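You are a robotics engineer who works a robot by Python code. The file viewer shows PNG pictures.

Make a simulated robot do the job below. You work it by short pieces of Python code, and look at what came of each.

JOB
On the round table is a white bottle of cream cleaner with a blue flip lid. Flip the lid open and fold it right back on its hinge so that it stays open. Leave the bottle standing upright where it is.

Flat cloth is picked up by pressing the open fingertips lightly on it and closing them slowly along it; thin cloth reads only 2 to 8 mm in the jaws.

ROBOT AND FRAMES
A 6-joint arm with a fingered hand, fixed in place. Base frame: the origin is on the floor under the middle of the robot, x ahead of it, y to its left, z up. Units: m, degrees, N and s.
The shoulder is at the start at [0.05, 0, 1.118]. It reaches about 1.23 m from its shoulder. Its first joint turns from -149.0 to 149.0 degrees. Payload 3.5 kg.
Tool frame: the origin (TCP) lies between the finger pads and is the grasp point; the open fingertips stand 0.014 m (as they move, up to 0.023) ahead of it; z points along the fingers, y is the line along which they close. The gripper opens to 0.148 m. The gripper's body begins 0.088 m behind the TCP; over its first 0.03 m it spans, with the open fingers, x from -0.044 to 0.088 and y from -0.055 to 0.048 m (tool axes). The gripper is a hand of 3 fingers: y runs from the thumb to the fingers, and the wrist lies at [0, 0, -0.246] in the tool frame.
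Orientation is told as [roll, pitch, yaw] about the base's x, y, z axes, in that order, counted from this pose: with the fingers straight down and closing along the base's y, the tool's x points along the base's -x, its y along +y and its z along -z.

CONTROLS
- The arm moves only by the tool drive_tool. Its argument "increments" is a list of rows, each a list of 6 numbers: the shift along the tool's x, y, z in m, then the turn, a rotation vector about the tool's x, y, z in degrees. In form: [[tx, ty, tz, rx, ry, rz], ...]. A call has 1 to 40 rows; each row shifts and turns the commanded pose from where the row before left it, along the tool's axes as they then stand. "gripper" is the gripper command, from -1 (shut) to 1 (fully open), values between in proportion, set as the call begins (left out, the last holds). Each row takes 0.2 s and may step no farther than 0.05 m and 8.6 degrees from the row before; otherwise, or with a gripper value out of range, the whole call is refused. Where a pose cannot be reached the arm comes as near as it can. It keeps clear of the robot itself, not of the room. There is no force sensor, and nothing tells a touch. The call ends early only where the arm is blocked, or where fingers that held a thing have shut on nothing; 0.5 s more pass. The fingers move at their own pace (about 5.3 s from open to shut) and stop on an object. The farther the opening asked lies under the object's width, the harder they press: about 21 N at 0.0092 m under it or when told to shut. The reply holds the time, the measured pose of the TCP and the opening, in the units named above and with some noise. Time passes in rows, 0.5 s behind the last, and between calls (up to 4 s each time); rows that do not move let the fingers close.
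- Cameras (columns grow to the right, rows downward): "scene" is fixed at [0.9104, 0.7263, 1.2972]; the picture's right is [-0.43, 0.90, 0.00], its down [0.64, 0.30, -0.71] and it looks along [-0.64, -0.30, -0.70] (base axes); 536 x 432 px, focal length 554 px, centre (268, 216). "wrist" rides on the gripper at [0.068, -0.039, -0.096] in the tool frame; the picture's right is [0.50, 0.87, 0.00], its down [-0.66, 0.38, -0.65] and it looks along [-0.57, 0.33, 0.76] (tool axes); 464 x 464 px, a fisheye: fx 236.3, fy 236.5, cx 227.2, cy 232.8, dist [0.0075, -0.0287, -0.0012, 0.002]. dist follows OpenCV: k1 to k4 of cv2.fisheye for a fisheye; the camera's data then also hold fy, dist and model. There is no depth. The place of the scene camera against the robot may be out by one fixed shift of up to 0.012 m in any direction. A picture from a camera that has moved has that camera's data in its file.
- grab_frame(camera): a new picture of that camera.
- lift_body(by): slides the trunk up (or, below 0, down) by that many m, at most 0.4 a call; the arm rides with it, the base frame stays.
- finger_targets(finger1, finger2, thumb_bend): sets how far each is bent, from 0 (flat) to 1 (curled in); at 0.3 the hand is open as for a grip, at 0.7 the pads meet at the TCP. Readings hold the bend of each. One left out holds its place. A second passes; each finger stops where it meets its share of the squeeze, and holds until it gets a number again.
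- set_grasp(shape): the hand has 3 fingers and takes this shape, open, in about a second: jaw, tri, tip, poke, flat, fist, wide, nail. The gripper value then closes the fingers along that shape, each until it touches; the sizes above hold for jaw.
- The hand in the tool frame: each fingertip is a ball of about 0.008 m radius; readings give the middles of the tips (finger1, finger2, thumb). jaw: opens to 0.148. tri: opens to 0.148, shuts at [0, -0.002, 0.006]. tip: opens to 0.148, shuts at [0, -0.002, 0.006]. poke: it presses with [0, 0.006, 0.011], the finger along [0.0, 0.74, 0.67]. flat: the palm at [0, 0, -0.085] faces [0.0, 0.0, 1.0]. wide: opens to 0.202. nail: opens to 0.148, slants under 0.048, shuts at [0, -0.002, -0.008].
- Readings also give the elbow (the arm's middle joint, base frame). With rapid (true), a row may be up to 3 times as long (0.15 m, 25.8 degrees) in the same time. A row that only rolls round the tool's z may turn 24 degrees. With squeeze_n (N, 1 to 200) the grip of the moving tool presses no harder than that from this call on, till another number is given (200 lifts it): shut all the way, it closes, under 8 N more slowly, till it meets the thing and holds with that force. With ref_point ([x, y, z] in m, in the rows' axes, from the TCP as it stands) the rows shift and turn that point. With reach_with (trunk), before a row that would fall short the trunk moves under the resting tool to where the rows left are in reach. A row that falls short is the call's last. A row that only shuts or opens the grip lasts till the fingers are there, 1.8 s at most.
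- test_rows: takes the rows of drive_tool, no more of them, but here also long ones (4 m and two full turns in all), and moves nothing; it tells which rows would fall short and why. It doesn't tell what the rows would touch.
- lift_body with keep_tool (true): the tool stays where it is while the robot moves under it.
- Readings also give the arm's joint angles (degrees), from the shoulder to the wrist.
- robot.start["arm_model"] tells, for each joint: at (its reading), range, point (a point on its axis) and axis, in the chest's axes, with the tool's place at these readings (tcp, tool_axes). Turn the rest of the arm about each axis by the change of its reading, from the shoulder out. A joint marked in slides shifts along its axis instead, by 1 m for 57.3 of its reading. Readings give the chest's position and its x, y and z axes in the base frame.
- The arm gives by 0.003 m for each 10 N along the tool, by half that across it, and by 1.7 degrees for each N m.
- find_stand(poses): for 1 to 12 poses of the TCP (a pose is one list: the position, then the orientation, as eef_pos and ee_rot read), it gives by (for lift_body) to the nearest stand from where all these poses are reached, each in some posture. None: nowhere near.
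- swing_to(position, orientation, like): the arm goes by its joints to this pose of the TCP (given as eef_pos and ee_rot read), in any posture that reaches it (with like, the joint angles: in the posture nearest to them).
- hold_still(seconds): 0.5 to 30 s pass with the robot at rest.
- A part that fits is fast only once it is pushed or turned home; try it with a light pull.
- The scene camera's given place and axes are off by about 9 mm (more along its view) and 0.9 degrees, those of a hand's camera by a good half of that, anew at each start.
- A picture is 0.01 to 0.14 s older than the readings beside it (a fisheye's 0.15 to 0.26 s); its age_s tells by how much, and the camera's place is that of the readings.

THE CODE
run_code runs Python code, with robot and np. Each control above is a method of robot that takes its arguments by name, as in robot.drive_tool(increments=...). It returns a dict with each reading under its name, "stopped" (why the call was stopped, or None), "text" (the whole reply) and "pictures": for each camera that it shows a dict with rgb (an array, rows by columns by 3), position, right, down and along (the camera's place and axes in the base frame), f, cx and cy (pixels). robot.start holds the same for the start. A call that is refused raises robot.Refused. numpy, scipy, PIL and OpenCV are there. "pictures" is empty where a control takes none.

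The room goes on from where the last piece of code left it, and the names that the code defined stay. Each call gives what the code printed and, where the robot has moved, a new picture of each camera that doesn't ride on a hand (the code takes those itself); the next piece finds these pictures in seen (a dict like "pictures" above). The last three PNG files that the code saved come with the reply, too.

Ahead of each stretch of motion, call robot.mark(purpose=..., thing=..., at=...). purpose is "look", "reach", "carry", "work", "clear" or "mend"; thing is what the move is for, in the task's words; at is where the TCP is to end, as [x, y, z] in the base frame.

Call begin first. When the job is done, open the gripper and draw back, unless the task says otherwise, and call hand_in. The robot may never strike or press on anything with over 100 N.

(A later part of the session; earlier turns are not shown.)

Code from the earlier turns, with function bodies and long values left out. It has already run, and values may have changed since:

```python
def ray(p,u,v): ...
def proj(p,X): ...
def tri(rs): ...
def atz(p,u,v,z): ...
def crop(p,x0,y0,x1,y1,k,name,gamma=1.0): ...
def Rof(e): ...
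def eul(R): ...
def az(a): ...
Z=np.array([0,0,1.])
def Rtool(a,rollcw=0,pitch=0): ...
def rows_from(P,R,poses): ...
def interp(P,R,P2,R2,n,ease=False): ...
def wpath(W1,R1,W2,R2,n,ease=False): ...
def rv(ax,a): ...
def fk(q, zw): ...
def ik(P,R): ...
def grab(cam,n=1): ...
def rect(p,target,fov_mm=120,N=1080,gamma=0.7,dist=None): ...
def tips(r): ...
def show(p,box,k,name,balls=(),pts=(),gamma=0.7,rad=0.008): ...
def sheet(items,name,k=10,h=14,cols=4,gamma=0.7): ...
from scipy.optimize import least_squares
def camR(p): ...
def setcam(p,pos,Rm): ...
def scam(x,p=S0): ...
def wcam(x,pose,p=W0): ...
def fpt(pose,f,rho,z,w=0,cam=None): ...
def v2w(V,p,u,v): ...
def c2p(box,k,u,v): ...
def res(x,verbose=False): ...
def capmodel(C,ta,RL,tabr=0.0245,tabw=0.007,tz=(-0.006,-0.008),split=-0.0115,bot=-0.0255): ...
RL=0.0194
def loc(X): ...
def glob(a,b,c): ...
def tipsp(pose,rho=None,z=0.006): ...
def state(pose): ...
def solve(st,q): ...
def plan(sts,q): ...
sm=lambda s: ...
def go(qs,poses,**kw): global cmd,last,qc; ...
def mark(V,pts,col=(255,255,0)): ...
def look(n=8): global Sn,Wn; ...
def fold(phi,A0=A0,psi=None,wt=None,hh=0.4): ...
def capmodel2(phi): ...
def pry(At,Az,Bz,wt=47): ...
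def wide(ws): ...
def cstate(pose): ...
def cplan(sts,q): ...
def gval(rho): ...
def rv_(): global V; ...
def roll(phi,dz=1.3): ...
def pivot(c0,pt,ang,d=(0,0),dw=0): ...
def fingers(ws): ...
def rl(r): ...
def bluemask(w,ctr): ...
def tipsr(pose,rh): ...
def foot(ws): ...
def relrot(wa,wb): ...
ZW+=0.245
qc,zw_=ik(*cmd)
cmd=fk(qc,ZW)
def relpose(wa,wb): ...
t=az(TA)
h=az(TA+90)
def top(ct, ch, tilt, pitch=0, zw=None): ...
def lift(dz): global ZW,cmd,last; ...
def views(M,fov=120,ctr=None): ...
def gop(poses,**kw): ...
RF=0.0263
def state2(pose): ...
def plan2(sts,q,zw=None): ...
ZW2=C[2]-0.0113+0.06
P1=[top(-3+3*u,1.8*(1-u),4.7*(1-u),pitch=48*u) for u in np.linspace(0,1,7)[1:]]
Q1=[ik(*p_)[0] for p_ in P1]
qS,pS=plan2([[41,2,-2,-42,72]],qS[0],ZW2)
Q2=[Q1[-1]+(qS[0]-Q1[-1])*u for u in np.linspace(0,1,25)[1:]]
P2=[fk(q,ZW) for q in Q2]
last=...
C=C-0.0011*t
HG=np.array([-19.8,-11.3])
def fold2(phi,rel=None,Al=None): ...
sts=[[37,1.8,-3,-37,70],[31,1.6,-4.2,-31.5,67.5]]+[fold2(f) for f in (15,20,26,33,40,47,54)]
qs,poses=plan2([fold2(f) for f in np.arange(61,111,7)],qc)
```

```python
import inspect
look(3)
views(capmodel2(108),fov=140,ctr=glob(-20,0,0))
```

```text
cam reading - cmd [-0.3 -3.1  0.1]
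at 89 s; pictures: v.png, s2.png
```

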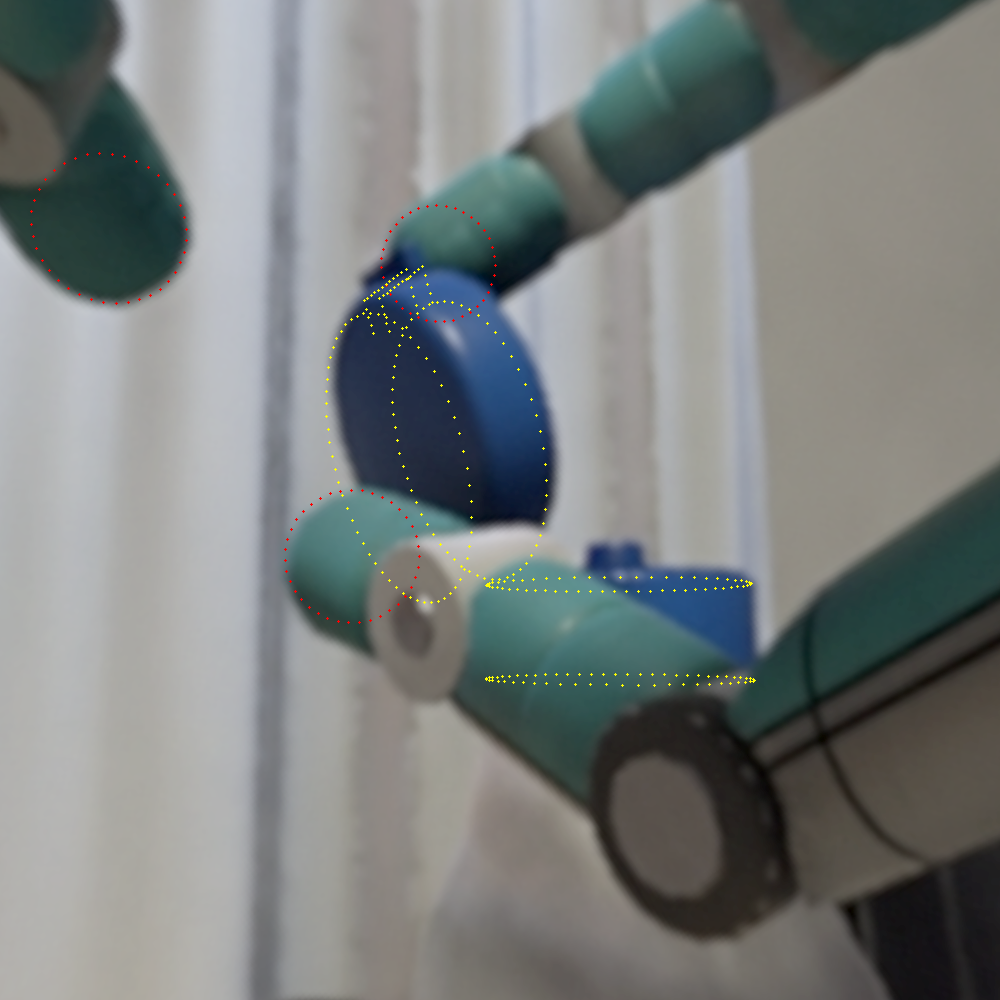

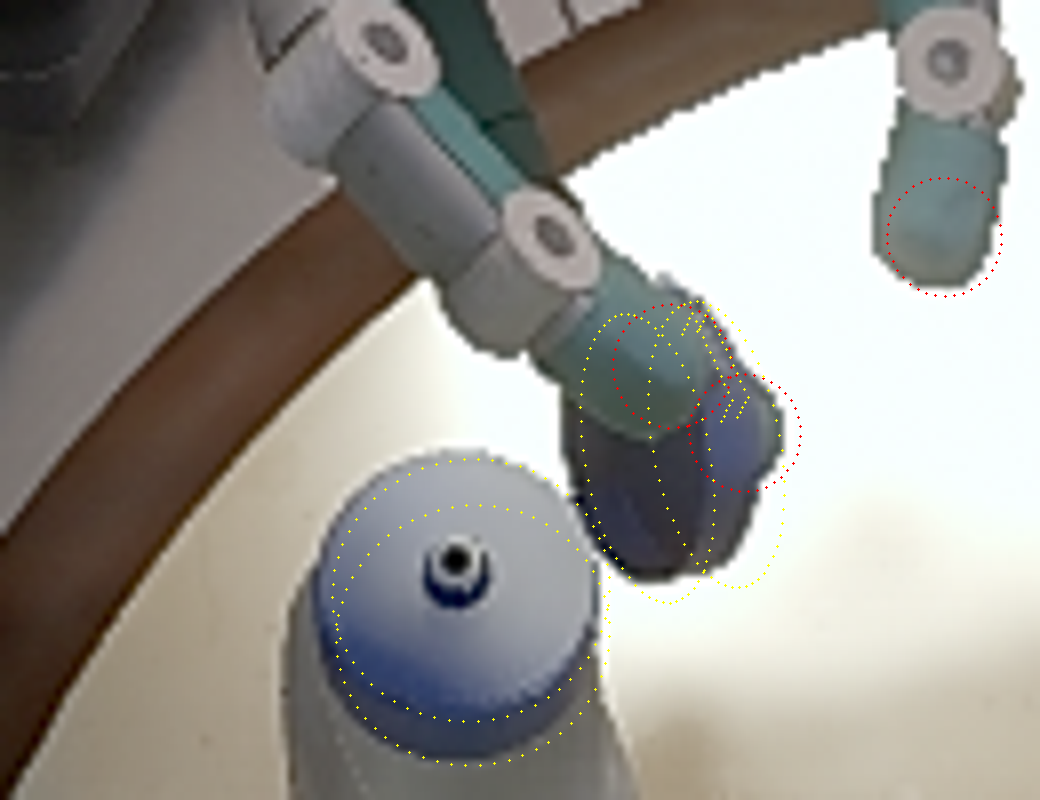

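```python
HG2=np.array([-20.3,-9.8])
s0=state2(cmd);print(s0)
d0=np.array([s0[0],s0[2]])-HG2
def fold3(phi):
    a=np.radians(phi-108)
    A=HG2+[d0[0]*np.cos(a)-d0[1]*np.sin(a),d0[0]*np.sin(a)+d0[1]*np.cos(a)]
    psi=s0[3]+(phi-108)*0.25
    wt=s0[4]+(A[0]-s0[0])*0.9
    return np.array([A[0],1.5,A[1],psi,wt])
qs,poses=plan2([fold3(f) for f in range(112,185,8)],qc)
for f,q,p in zip(range(112,185,8),qs,poses): print(f,np.round(q,2),loc(tipsp(p)).ravel(),np.round(p[0],3))
qs,poses=plan2([fold3(f) for f in np.linspace(112,140,8)],qc)
robot.mark(purpose='work',thing='blue flip lid: fold it back on its hinge',at=[float(x) for x in poses[-1][0]])
go(qs,poses)
look(6)
views(capmodel2(140),fov=140,ctr=glob(-30,0,-5))
```

```text
[-29.3648   1.5     33.1067  70.5    -10.3493]
112 [ 44.98   0.57  56.16 -13.71 -67.3 ] [-76.4  -6.5  24.2 -32.3   1.5  32.4 -46.6  -6.5 -10.2] [0.589 0.608 0.719]
120 [ 45.5    0.57  52.76 -13.65 -65.85] [-81.8  -6.8  20.7 -38.1   1.5  30.3 -50.8  -6.8 -12.7] [0.585 0.611 0.716]
128 [ 45.99   0.57  48.86 -13.76 -63.87] [-86.8  -7.1  16.4 -43.5   1.5  27.4 -54.7  -7.2 -15.9] [0.582 0.614 0.713]
136 [ 46.43   0.57  44.65 -14.07 -61.58] [-91.4  -7.4  11.4 -48.4   1.5  23.8 -58.1  -7.8 -19.7] [0.578 0.617 0.709]
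144 [ 46.83   0.57  40.38 -14.59 -59.22] [-95.3  -7.9   5.8 -52.9   1.5  19.6 -61.   -8.4 -24.1] [0.575 0.619 0.704]
152 [ 47.17   0.57  36.26 -15.3  -57.  ] [-98.5  -8.3  -0.3 -56.6   1.5  14.8 -63.2  -9.2 -29. ] [0.573 0.621 0.699]
160 [ 47.44   0.58  32.47 -16.21 -55.08] [-101.    -8.9   -6.8  -59.7    1.5    9.5  -64.7  -10.   -34.3] [0.571 0.622 0.693]
168 [ 47.65   0.58  29.1  -17.27 -53.58] [-102.6   -9.5  -13.6  -62.     1.5    3.8  -65.4  -10.9  -39.9] [0.569 0.623 0.687]
176 [ 47.78   0.58  26.21 -18.47 -52.53] [-103.4  -10.2  -20.7  -63.5    1.5   -2.1  -65.4  -11.8  -45.6] [0.569 0.623 0.681]
184 [ 47.84   0.58  23.77 -19.76 -51.93] [-103.4  -10.9  -27.8  -64.1    1.5   -8.2  -64.5  -12.8  -51.5] [0.568 0.623 0.675]
t: 91.0
eef_pos: [0.5785, 0.6163, 0.7053]
ee_rot: [79.2, -16.5, -30.4]
width: 0.0361
shape: jaw
bend: [0.6, 0.6, 0.6]
fingertips: [[0.0227, 0.0134, 0.0061], [-0.0231, 0.013, 0.0061], [0.0001, -0.0264, 0.0064]]
joint angles: [-46.4, 0.0, 3.8, 3.8, 43.2, -14.4, -61.0]
elbow: [0.3756, 0.3425, 0.7495]
joints allow a turn about the tool's z of: [230.0, -110.0]
trunk travel left (down, up): [-0.266, 0.704]
chest position: [0.0004, -0.0002, 0.7508]
chest axes: [[1.0, 0.0, 0.0], [0.0, 1.0, -0.0001], [0.0, 0.0001, 1.0]]
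cmd [0.5769 0.6182 0.7063] [ 79.0381 -16.6969 -30.4012] [ 46.638    0.5736  42.5085 -14.3046 -60.3979]
tips cmd [-93.4  -7.6   8.7 -50.7   1.5  21.8 -59.6  -8.1 -21.9]
tips meas [-90.9  -7.8   8.1 -47.9   1.3  20.7 -57.4  -8.  -23. ]
cam reading - cmd [ 0.5 -2.9  1.3]
at 91 s; pictures: scene, v.png, s2.png
```

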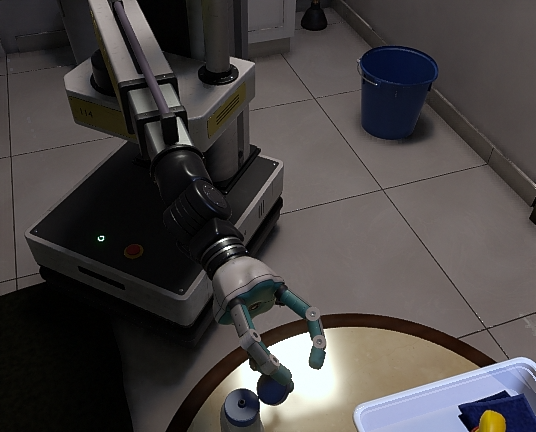

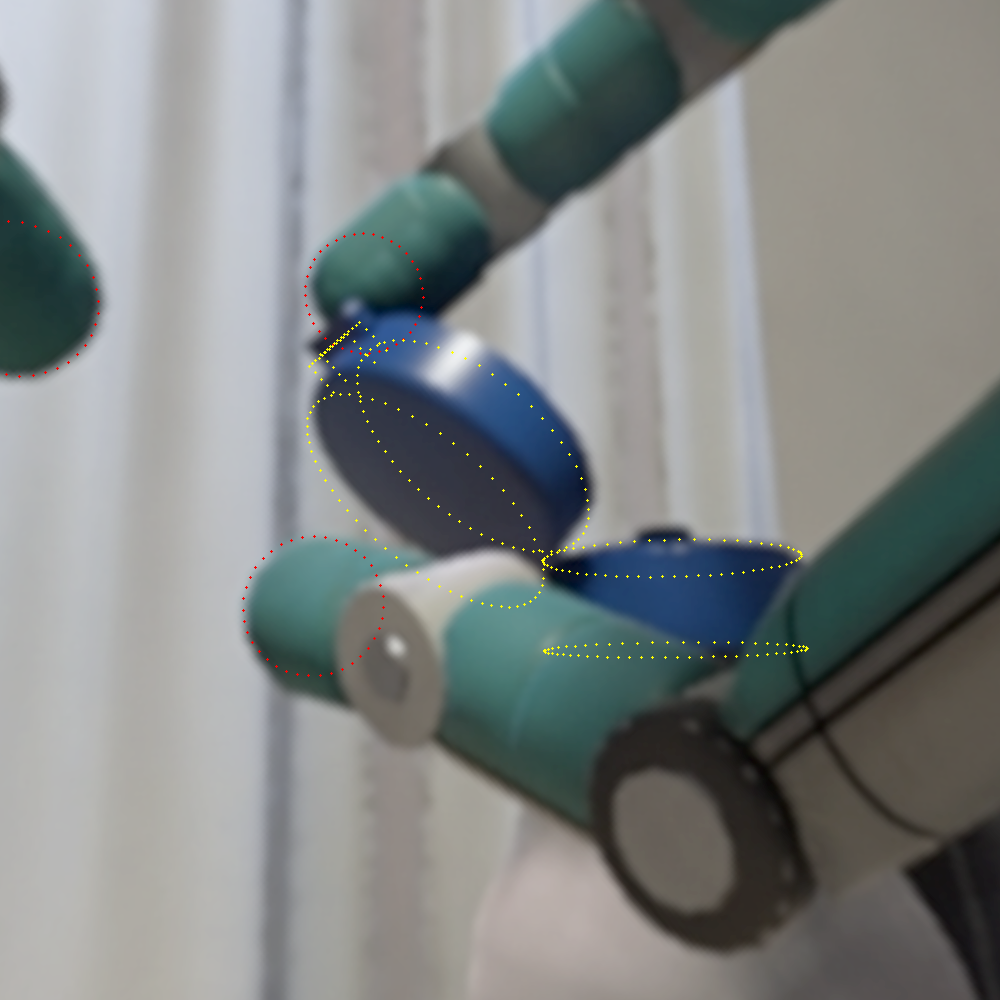

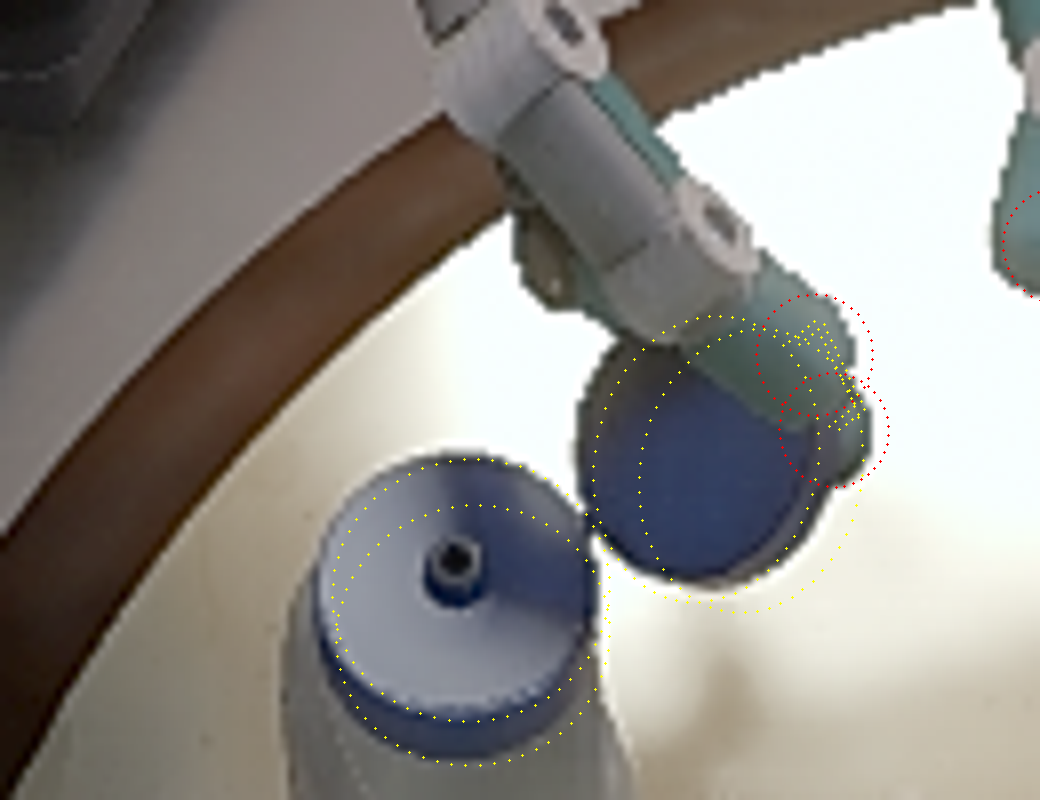

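```python
S135=Sn
qs,poses=plan2([fold3(f) for f in np.linspace(144,164,6)],qc)
robot.mark(purpose='work',thing='blue flip lid: fold it back on its hinge',at=[float(x) for x in poses[-1][0]])
go(qs,poses)
look(6)
views(capmodel2(160),fov=140,ctr=glob(-30,0,-10))
```

```text
t: 92.8
eef_pos: [0.5692, 0.6212, 0.6906]
ee_rot: [74.4, -21.8, -27.8]
width: 0.0361
shape: jaw
bend: [0.6, 0.6, 0.6]
fingertips: [[0.0227, 0.0134, 0.0061], [-0.0234, 0.0126, 0.0063], [0.0001, -0.0264, 0.0064]]
joint angles: [-47.5, 0.0, 3.9, 3.9, 30.7, -16.8, -54.3]
elbow: [0.3735, 0.35, 0.7501]
joints allow a turn about the tool's z of: [220.0, -120.0]
trunk travel left (down, up): [-0.266, 0.704]
chest position: [0.0001, -0.0007, 0.7518]
chest axes: [[1.0, 0.0, 0.0001], [0.0, 1.0, 0.0], [-0.0001, 0.0, 1.0]]
cmd [0.5701 0.6228 0.6903] [ 74.5617 -21.7122 -27.8827] [ 47.5563   0.5757  30.7307 -16.7212 -54.2745]
tips cmd [-101.9   -9.2  -10.2  -60.9    1.5    6.7  -65.2  -10.5  -37.1]
tips meas [-101.6  -10.8   -9.7  -59.9    0.1    6.7  -64.8  -11.9  -36.9]
cam reading - cmd [-0.6 -2.8  2.4]
at 93 s; pictures: scene, v.png, s2.png
```

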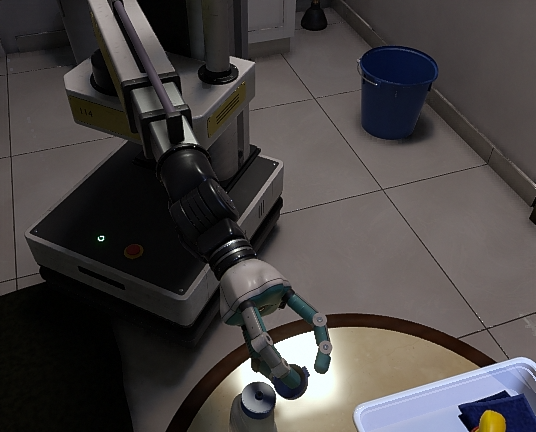

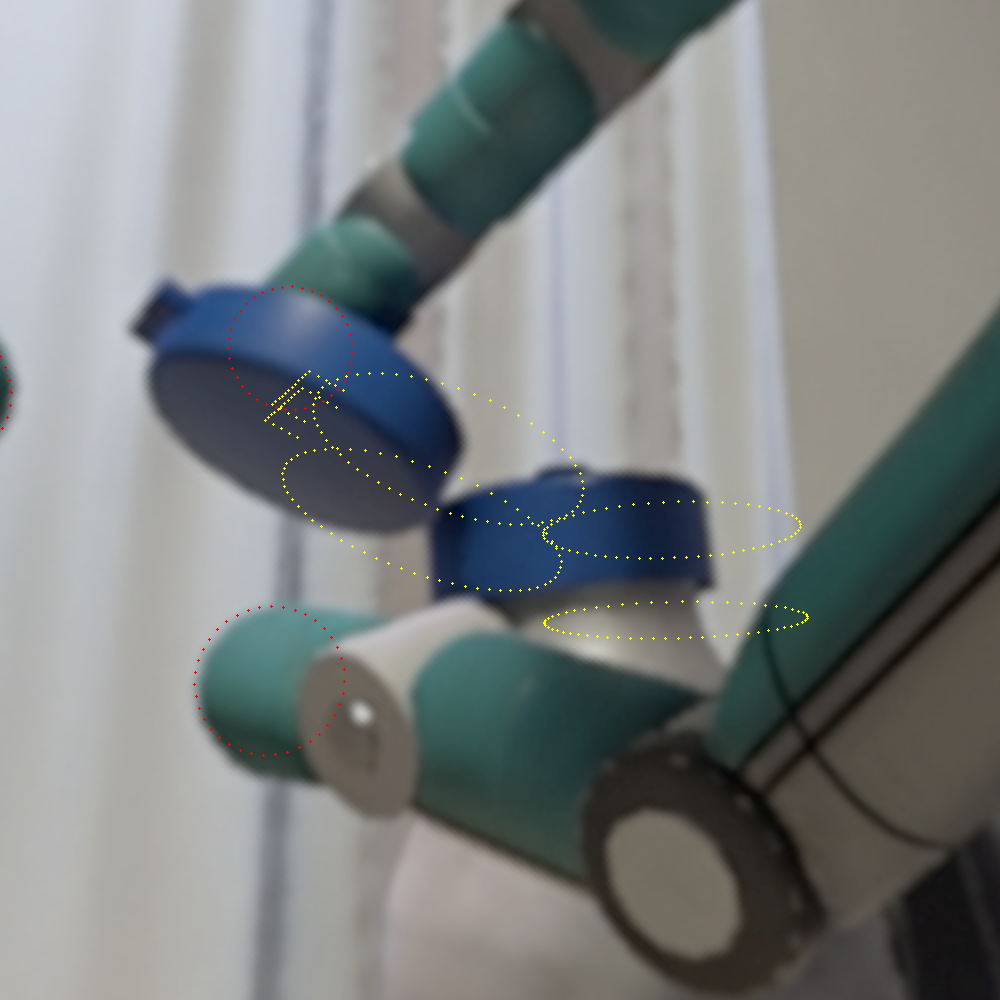

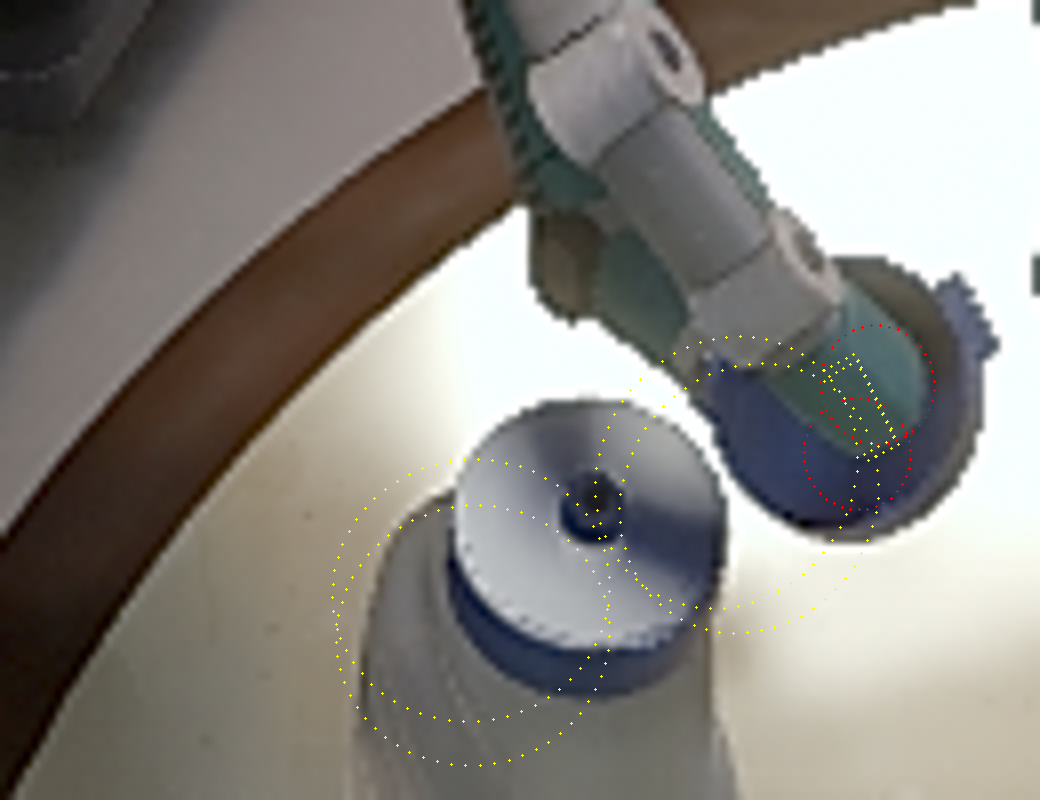

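```python
S160a=Sn;W160a=Wn
look(8)
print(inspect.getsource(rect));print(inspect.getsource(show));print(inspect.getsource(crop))
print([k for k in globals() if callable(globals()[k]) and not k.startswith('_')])
V=rect(Wn,glob(-35,0,-30),200,1000,gamma=1)
show(V,(0,0,1000,1000),1,'v.png',[],[],gamma=0.6)
show(Sn,(205,352,325,432),9,'s2.png',[],[],gamma=0.6)
from PIL import Image
Image.fromarray(np.clip(Wn['rgb'],0,255).astype(np.uint8)).resize((928,928),Image.LANCZOS).save('w.png')
print(rl(last))
```

```text
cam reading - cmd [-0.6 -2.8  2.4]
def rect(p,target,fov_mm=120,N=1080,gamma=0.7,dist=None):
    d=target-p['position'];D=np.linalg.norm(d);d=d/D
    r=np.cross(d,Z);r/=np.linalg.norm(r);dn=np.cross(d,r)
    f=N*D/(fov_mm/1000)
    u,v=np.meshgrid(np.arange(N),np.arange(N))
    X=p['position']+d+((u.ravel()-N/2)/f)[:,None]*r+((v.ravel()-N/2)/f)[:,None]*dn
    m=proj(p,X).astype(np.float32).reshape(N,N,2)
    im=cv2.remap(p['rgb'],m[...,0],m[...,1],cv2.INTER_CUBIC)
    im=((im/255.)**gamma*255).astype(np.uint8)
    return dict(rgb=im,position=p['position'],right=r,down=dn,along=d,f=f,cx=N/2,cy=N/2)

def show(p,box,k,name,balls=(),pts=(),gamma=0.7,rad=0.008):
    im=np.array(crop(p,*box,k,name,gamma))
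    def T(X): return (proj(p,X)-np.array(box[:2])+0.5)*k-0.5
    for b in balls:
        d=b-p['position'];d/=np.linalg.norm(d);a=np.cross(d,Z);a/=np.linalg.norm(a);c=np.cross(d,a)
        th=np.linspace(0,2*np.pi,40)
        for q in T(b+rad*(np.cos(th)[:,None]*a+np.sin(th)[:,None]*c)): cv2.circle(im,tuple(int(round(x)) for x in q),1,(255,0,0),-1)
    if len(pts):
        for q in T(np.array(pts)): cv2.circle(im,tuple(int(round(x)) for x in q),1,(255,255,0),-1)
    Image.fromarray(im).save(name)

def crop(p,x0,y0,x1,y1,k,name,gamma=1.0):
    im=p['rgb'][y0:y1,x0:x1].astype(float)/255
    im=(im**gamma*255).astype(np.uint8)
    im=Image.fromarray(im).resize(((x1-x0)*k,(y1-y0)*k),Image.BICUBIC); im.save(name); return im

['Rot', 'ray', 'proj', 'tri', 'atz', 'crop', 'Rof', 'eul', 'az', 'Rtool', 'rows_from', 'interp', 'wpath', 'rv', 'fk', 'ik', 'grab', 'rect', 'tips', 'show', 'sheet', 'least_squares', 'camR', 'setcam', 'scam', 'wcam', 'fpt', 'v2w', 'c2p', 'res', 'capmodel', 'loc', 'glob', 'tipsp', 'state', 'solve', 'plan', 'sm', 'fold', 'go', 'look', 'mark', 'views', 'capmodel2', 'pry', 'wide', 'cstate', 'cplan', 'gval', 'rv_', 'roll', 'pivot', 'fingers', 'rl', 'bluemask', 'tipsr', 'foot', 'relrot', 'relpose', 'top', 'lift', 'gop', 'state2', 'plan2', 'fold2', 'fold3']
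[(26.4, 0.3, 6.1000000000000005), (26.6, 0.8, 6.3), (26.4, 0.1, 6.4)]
at 93 s; pictures: v.png, s2.png, w.png
```

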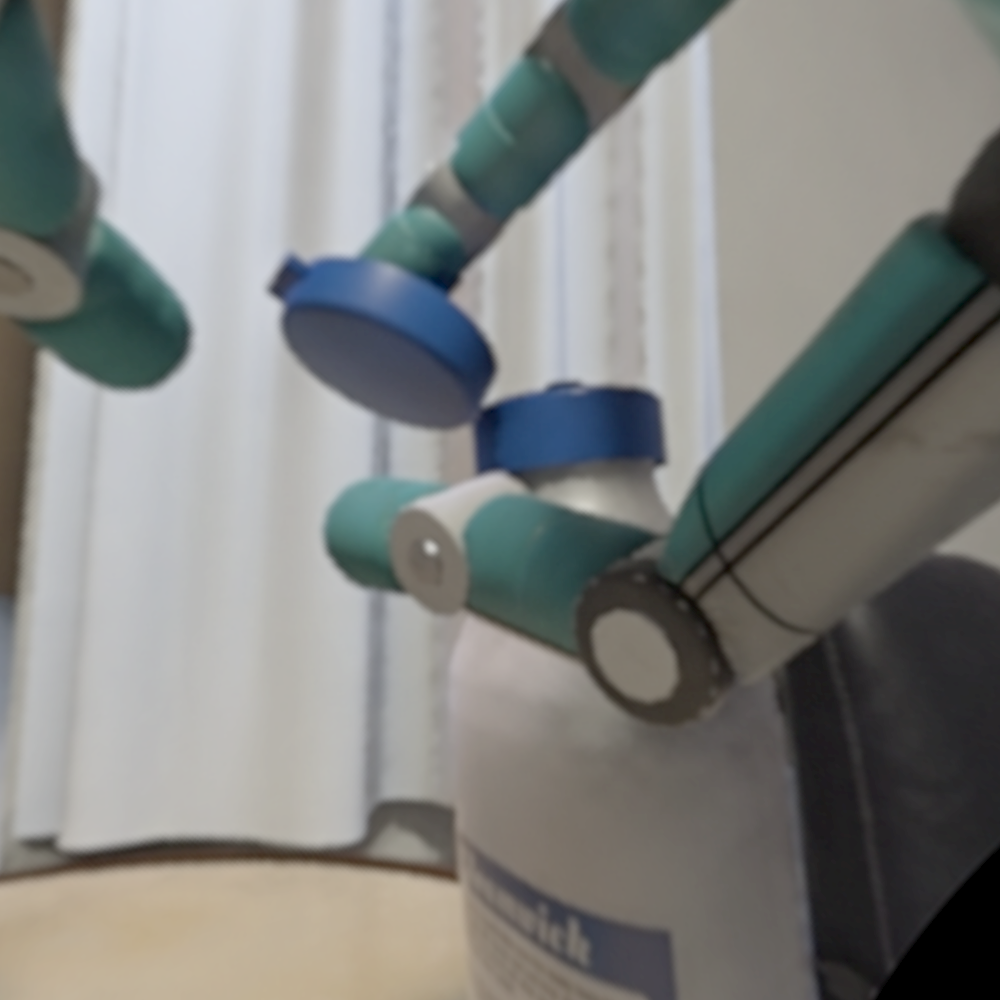

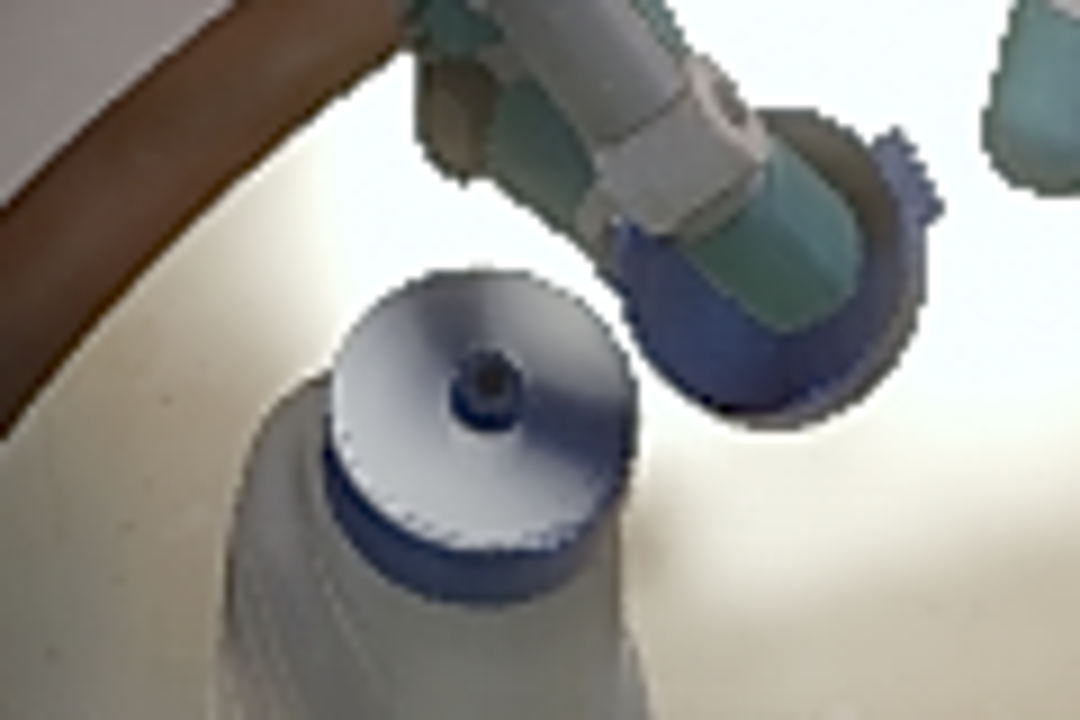

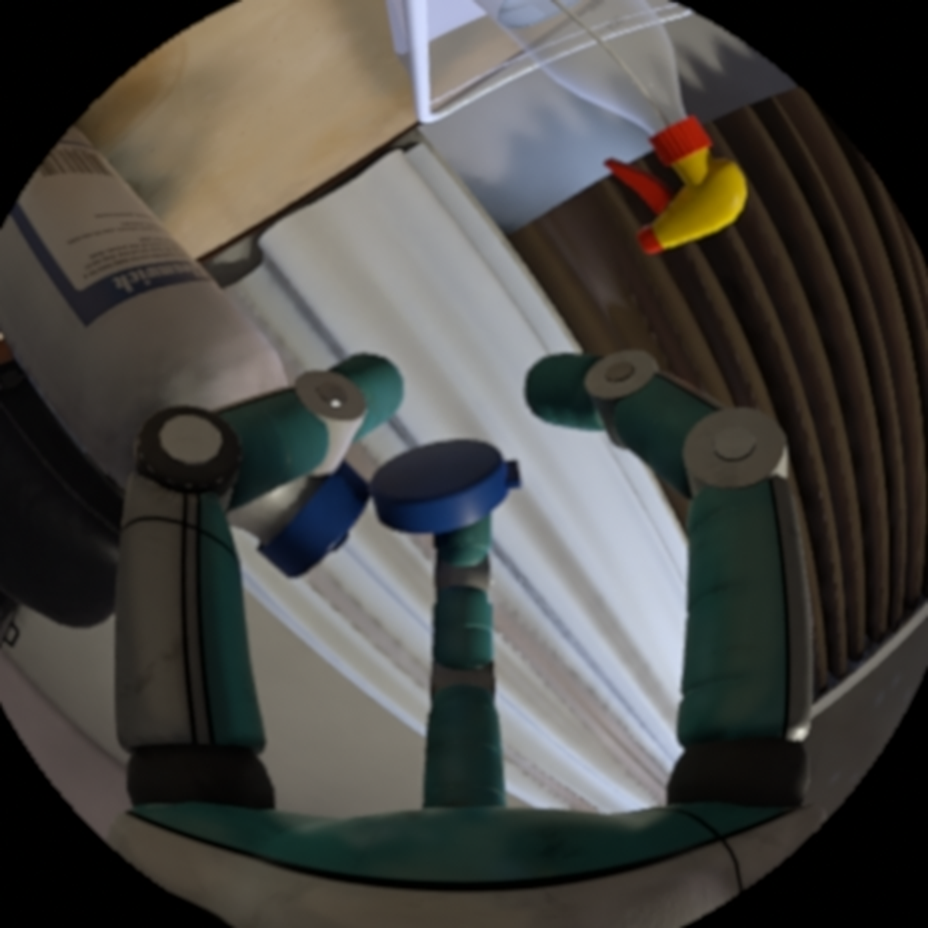

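```python
V=rect(Wn,glob(-38,0,-8),100,1000,gamma=1)
show(V,(0,0,1000,1000),1,'v.png',[],[],gamma=0.55)
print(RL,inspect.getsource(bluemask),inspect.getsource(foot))
V2=rect(Wn,glob(-15,0,-110),330,1000,gamma=1)
show(V2,(0,0,1000,1000),1,'v2.png',[],[],gamma=0.5)
print(loc(Wn['position']),loc(Sn['position']))
```

```text
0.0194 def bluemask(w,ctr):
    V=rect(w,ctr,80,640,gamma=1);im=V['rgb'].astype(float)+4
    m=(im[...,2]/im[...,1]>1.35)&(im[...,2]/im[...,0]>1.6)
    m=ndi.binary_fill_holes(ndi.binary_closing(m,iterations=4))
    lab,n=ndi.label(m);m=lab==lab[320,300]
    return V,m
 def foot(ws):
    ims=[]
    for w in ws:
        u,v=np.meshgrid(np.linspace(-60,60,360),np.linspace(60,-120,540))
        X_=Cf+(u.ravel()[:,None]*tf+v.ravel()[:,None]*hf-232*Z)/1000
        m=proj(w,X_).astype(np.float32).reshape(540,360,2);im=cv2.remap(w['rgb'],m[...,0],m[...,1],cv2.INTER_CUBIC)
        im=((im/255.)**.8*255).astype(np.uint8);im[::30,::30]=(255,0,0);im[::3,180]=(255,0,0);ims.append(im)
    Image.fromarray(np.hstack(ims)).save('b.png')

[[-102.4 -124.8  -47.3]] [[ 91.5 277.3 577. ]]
at 93 s; pictures: v.png, v2.png
```

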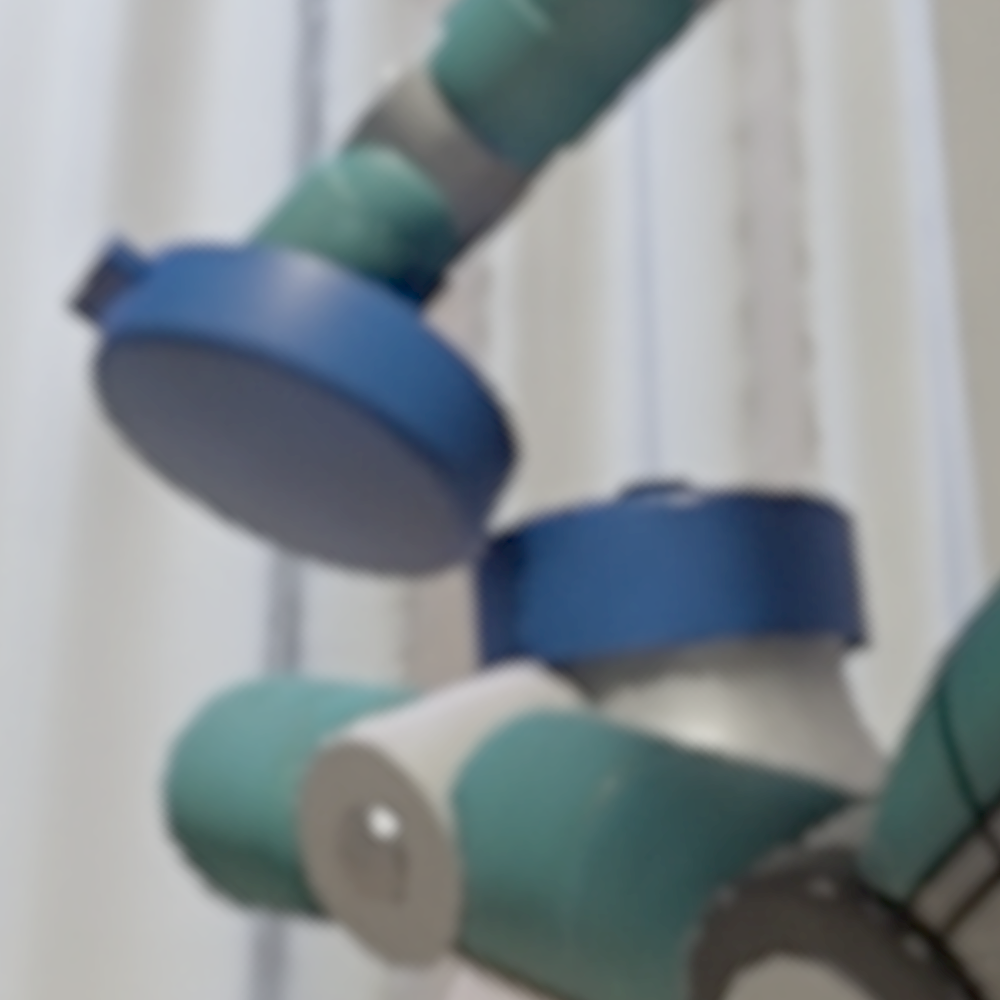

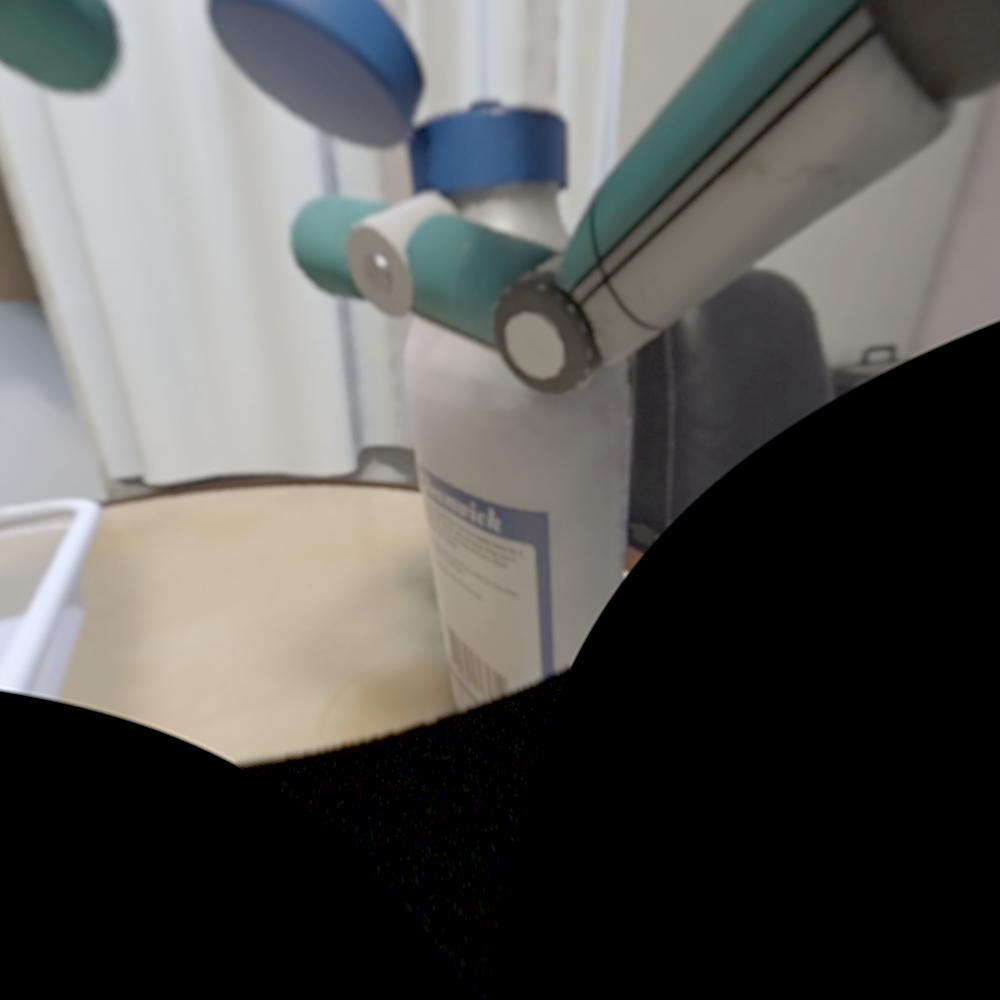

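```python
def sc9(P): return (np.array(P,float)+0.5)/9-0.5+[205,352]
obs={'lt':[(V,np.array([(96,370),(104,345),(150,333),(220,338),(300,365),(380,415),(440,468),(477,525),(465,560),(410,577),(340,569),(270,545),(190,497),(130,440)],float),1/10.)],
'lr':[(V,np.array([(160,252),(200,243),(245,244),(310,255),(380,285),(440,335),(490,390),(515,435)],float),1/10.),(Sn,sc9([(800,107),(850,125),(925,260),(918,325),(880,385),(830,420),(780,430),(710,410),(660,370),(625,305)]),1.)],
'ct':[(V,np.array([(490,540),(540,515),(600,498),(720,489),(780,489),(830,499),(850,517)],float),1/10.),(Sn,sc9([(330,400),(350,330),(410,283),(485,268),(560,285),(620,345),(638,410),(615,490),(560,537),(490,552),(420,540),(355,490)]),1.)],
'cb':[(V,np.array([(560,672),(620,655),(700,642),(780,636),(840,638),(867,641),(482,695)],float),1/10.),(Sn,sc9([(322,470),(350,540),(410,590),(480,606),(550,590),(600,545)]),1.)]}
th=np.radians(np.arange(0,360,1.))
def circ(c,n,r):
    a=np.cross(n,h);a/=np.linalg.norm(a);b=np.cross(n,a);return c+r*(np.cos(th)[:,None]*a+np.sin(th)[:,None]*b)
def mdl(x):
    cc=glob(*x[0:3]);nc=rv(-h,x[3])@rv(t,x[4])@Z
    cl=glob(*x[5:8]);nl=rv(t,x[9])@rv(-h,x[8])@Z
    return {'ct':circ(cc,nc,x[10]/1000),'cb':circ(cc-nc*x[11]/1000,nc,x[10]/1000),'lr':circ(cl,nl,x[13]/1000),'lt':circ(cl+nl*x[12]/1000,nl,(x[13]-.3)/1000)}
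def rs(x):
    M=mdl(x);r=[]
    for k,o in obs.items():
        for cam,P,w in o:
            U=proj(cam,M[k])+(x[14:16] if cam is Sn else 0)
            r+=list(w*np.min(np.linalg.norm(P[:,None]-U[None],axis=2),axis=1))
    return np.r_[r,0.5*(x[14]+1.6),0.5*(x[15]+.7)]
x0=np.array([-18,0,-9,5,0,-58,-2,0,152,0,19.4,14,10,19.4,-1.6,-.7])
r=least_squares(rs,x0,diff_step=None,x_scale=1);print(np.round(r.x,1),np.sqrt(np.mean(r.fun**2)))
M=mdl(r.x);P_=np.vstack([m[::5] for m in M.values()])
show(V,(0,0,1000,1000),1,'v.png',tipsp(cmd),P_,gamma=0.55);show(Sn,(205,352,325,432),9,'s2.png',tipsp(cmd),P_,gamma=0.6)
```

```text
[-17.9   0.7  -9.6   4.6  -2.1 -56.2   2.5   2.2 155.7  -1.7  19.4  14.5   9.8  19.9   0.   -2.5] 0.40811603837448834
at 93 s; pictures: v.png, s2.png
```

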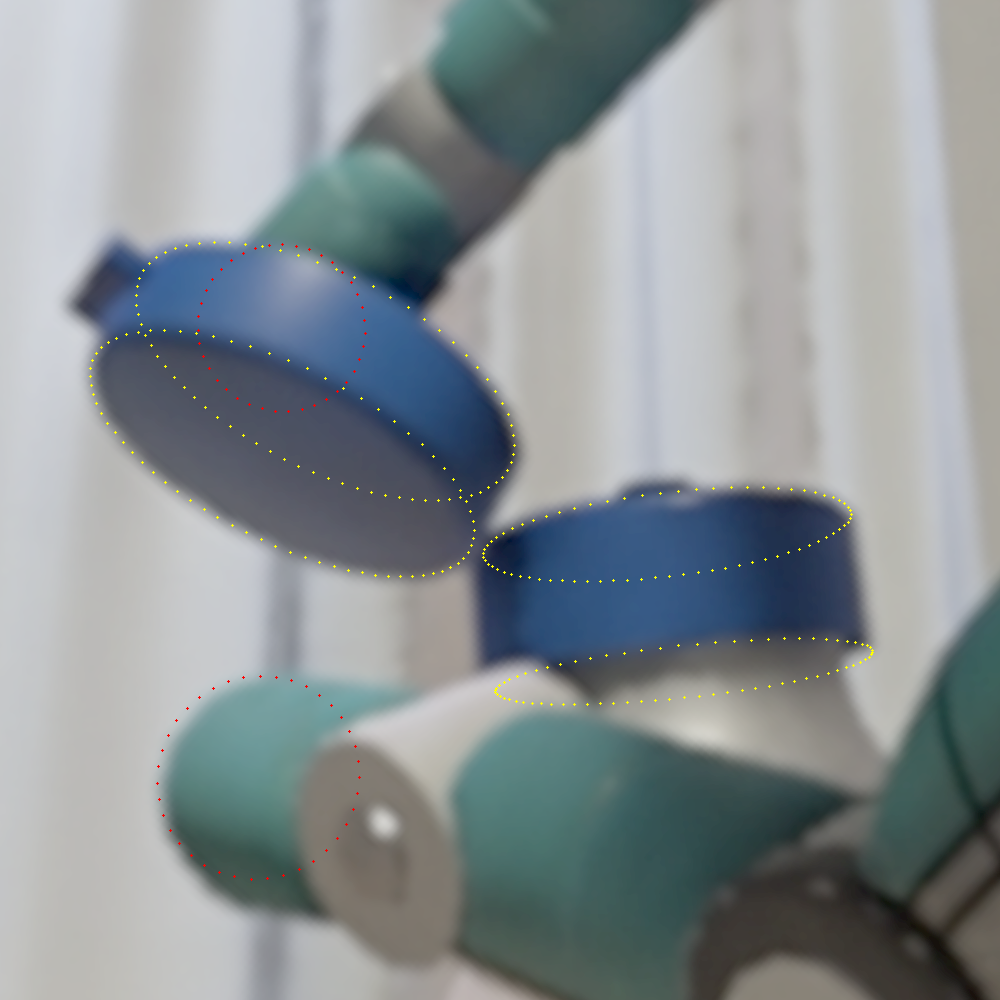

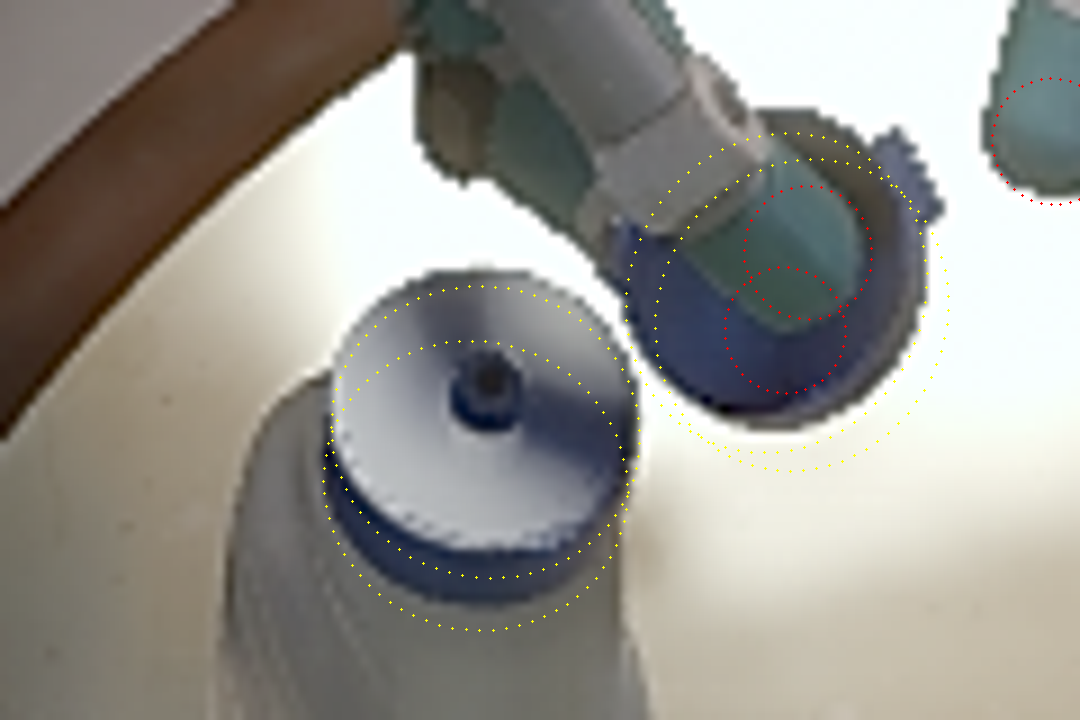

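```python
fit160=r.x.copy()
s1=state2(cmd);print(s1)
sts=[]
for u in np.linspace(0,1,9)[1:]:
    e=u*u*(3-2*u)
    sts.append(s1+np.array([18.0*e,0,3.2*e,0,18.0*e]))
for u in (0.3,0.65,1):
    sts.append(s1+np.array([18.0+1.5*u,0,3.2+5.5*u,0,18.0+1.5*u]))
qs,poses=plan2(sts,qc)
print(loc(tipsp(poses[-1])).ravel())
robot.mark(purpose='mend',thing='bottle of cream cleaner: let it back upright',at=[float(x) for x in poses[-1][0]])
go(qs,poses)
look(8)
V=rect(Wn,glob(-20,0,-8),100,1000,gamma=1)
show(V,(0,0,1000,1000),1,'v.png',tipsp(cmd),[],gamma=0.55);show(Sn,(195,352,315,432),9,'s2.png',tipsp(cmd),[],gamma=0.6)
print(rl(last))
```

```text
[-60.9402   1.5      6.678   84.5    -38.7672]
[-82.4  -8.6  -1.8 -41.4   1.5  15.4 -45.7  -8.9 -28.8]
t: 95.5
eef_pos: [0.5838, 0.6076, 0.6978]
ee_rot: [76.5, -22.3, -28.7]
width: 0.0356
shape: jaw
bend: [0.6, 0.6, 0.6]
fingertips: [[0.0227, 0.0134, 0.0061], [-0.0232, 0.0123, 0.0053], [0.0001, -0.0264, 0.0064]]
joint angles: [-45.5, 0.0, 3.8, 3.8, 39.8, -16.4, -63.9]
elbow: [0.3825, 0.3379, 0.7535]
joints allow a turn about the tool's z of: [230.0, -110.0]
trunk travel left (down, up): [-0.266, 0.704]
chest position: [0.0002, -0.0006, 0.7517]
chest axes: [[1.0, 0.0001, 0.0], [-0.0001, 1.0, -0.0001], [0.0, 0.0001, 1.0]]
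cmd [0.5849 0.6101 0.6985] [ 76.6605 -22.1574 -28.6738] [ 45.6119   0.5747  40.0736 -16.2151 -63.9332]
tips cmd [-82.4  -8.6  -1.8 -41.4   1.5  15.4 -45.7  -8.9 -28.8]
tips meas [-81.6 -11.   -2.4 -39.8  -1.8  14.2 -44.9 -11.2 -29.7]
cam reading - cmd [-0.3 -3.3  1.3]
[(26.4, 0.3, 6.1000000000000005), (26.2, 0.9, 5.3), (26.4, 0.1, 6.4)]
at 96 s; pictures: scene, v.png, s2.png
```

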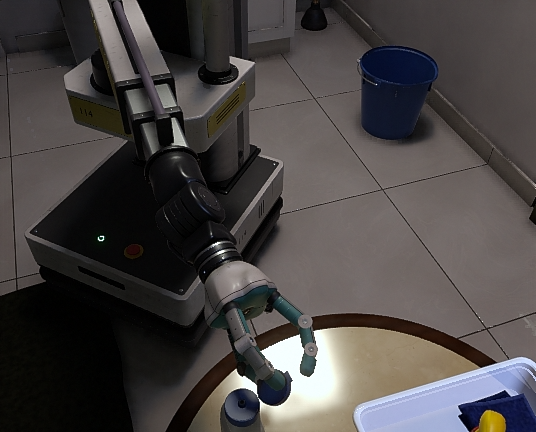

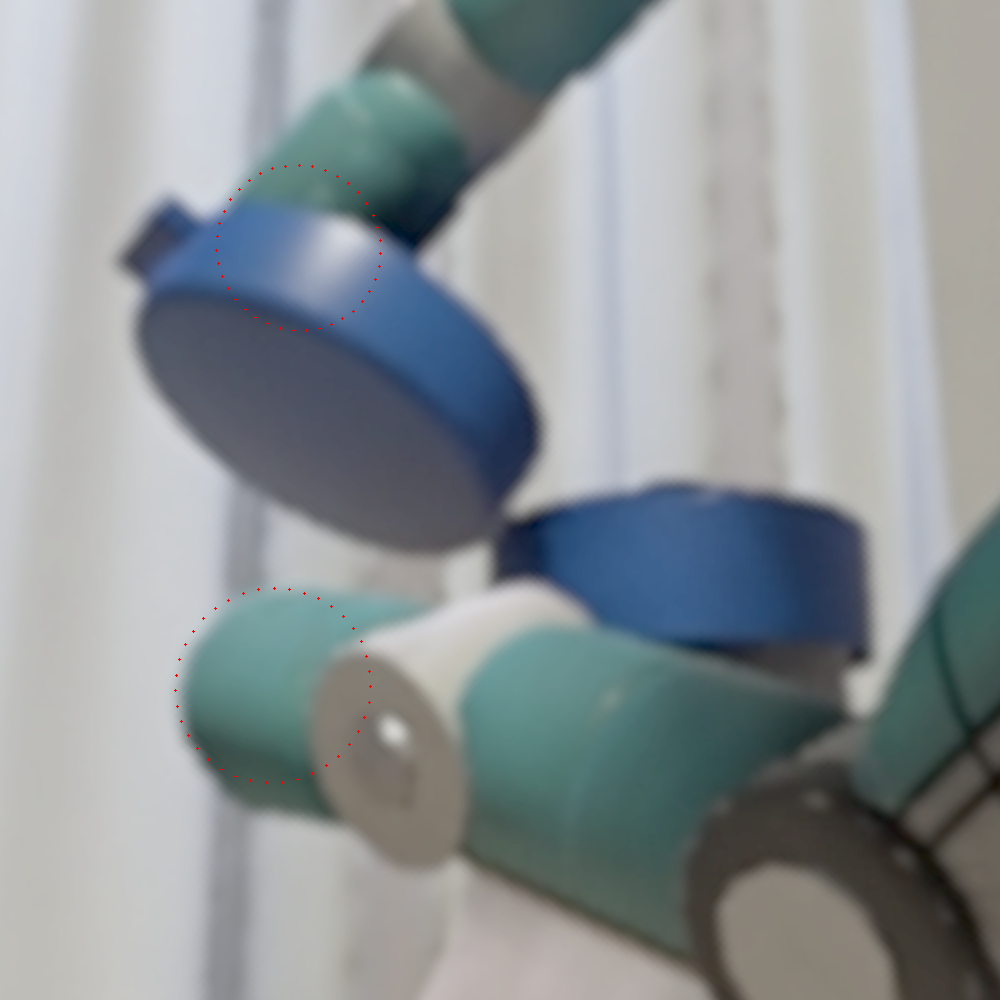

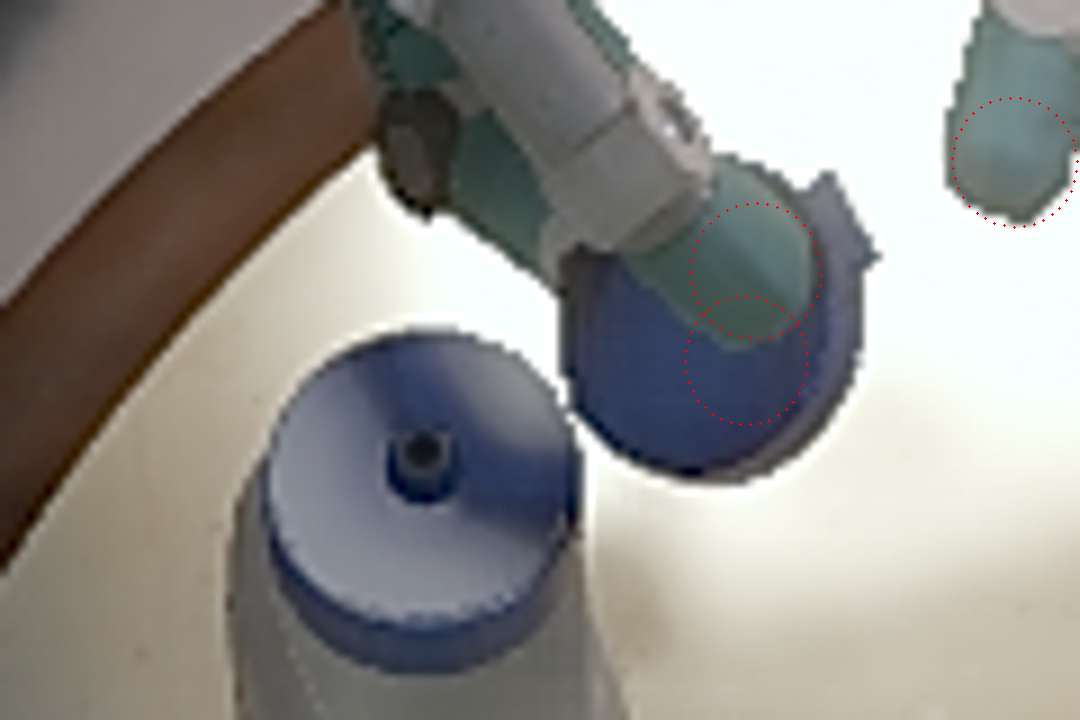

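```python
def sc9(P,o=(195,352)): return (np.array(P,float)+0.5)/9-0.5+o
obs={'lt':[(V,np.array([(138,330),(150,295),(190,288),(250,300),(320,333),(400,395),(460,462),(492,515),(480,540),(425,555),(350,540),(280,503),(200,435),(155,380)],float),1/10.)],
'lr':[(V,np.array([(220,210),(260,200),(310,206),(365,222),(420,258),(480,320),(520,375),(540,425)],float),1/10.),(Sn,sc9([(730,153),(780,170),(863,300),(858,360),(825,425),(770,473),(715,484),(640,462),(590,415),(562,350)]),1.)],
'ct':[(V,np.array([(505,525),(560,503),(620,492),(760,492),(810,500),(845,512),(865,528)],float),1/10.),(Sn,sc9([(265,475),(290,395),(350,343),(425,326),(500,345),(560,400),(583,475),(560,550),(500,603),(425,620),(350,600),(290,550)]),1.)],
'cb':[(V,np.array([(700,646),(780,645),(840,648),(870,653)],float),1/10.),(Sn,sc9([(268,540),(295,605),(350,655),(425,675),(495,658),(550,610)]),1.)]}
x0=np.array([0,0,-9,0,0,-37,2,5,142,0,19.4,14,10,19.4,0,-2.5])
r=least_squares(rs,x0,x_scale=1);print(np.round(r.x,1),np.sqrt(np.mean(r.fun**2)));fit140=r.x.copy()
for x,A in ((fit160,[-60.9,6.7]),(fit140,[-41.4,15.4])):
    a=np.radians(x[8]);d=np.array(A)-x[[5,7]];print('along',d@[np.cos(a),np.sin(a)],'above rim',d@[np.sin(a),-np.cos(a)])
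M=mdl(r.x);P_=np.vstack([m[::5] for m in M.values()])
show(V,(0,0,1000,1000),1,'v.png',tipsp(cmd),P_,gamma=0.55)
W140b=Wn;S140b=Sn
```

```text
[  4.    2.2  -8.1   0.8   2.1 -33.5   4.2   6.8 149.    0.5  19.4  14.4  10.9  20.1   1.1  -2.9] 0.46143127434852693
along 6.164763809841918 above rim 2.2091845741380465
along 11.183635214754489 above rim 3.2649668654666604
at 96 s; pictures: v.png
```

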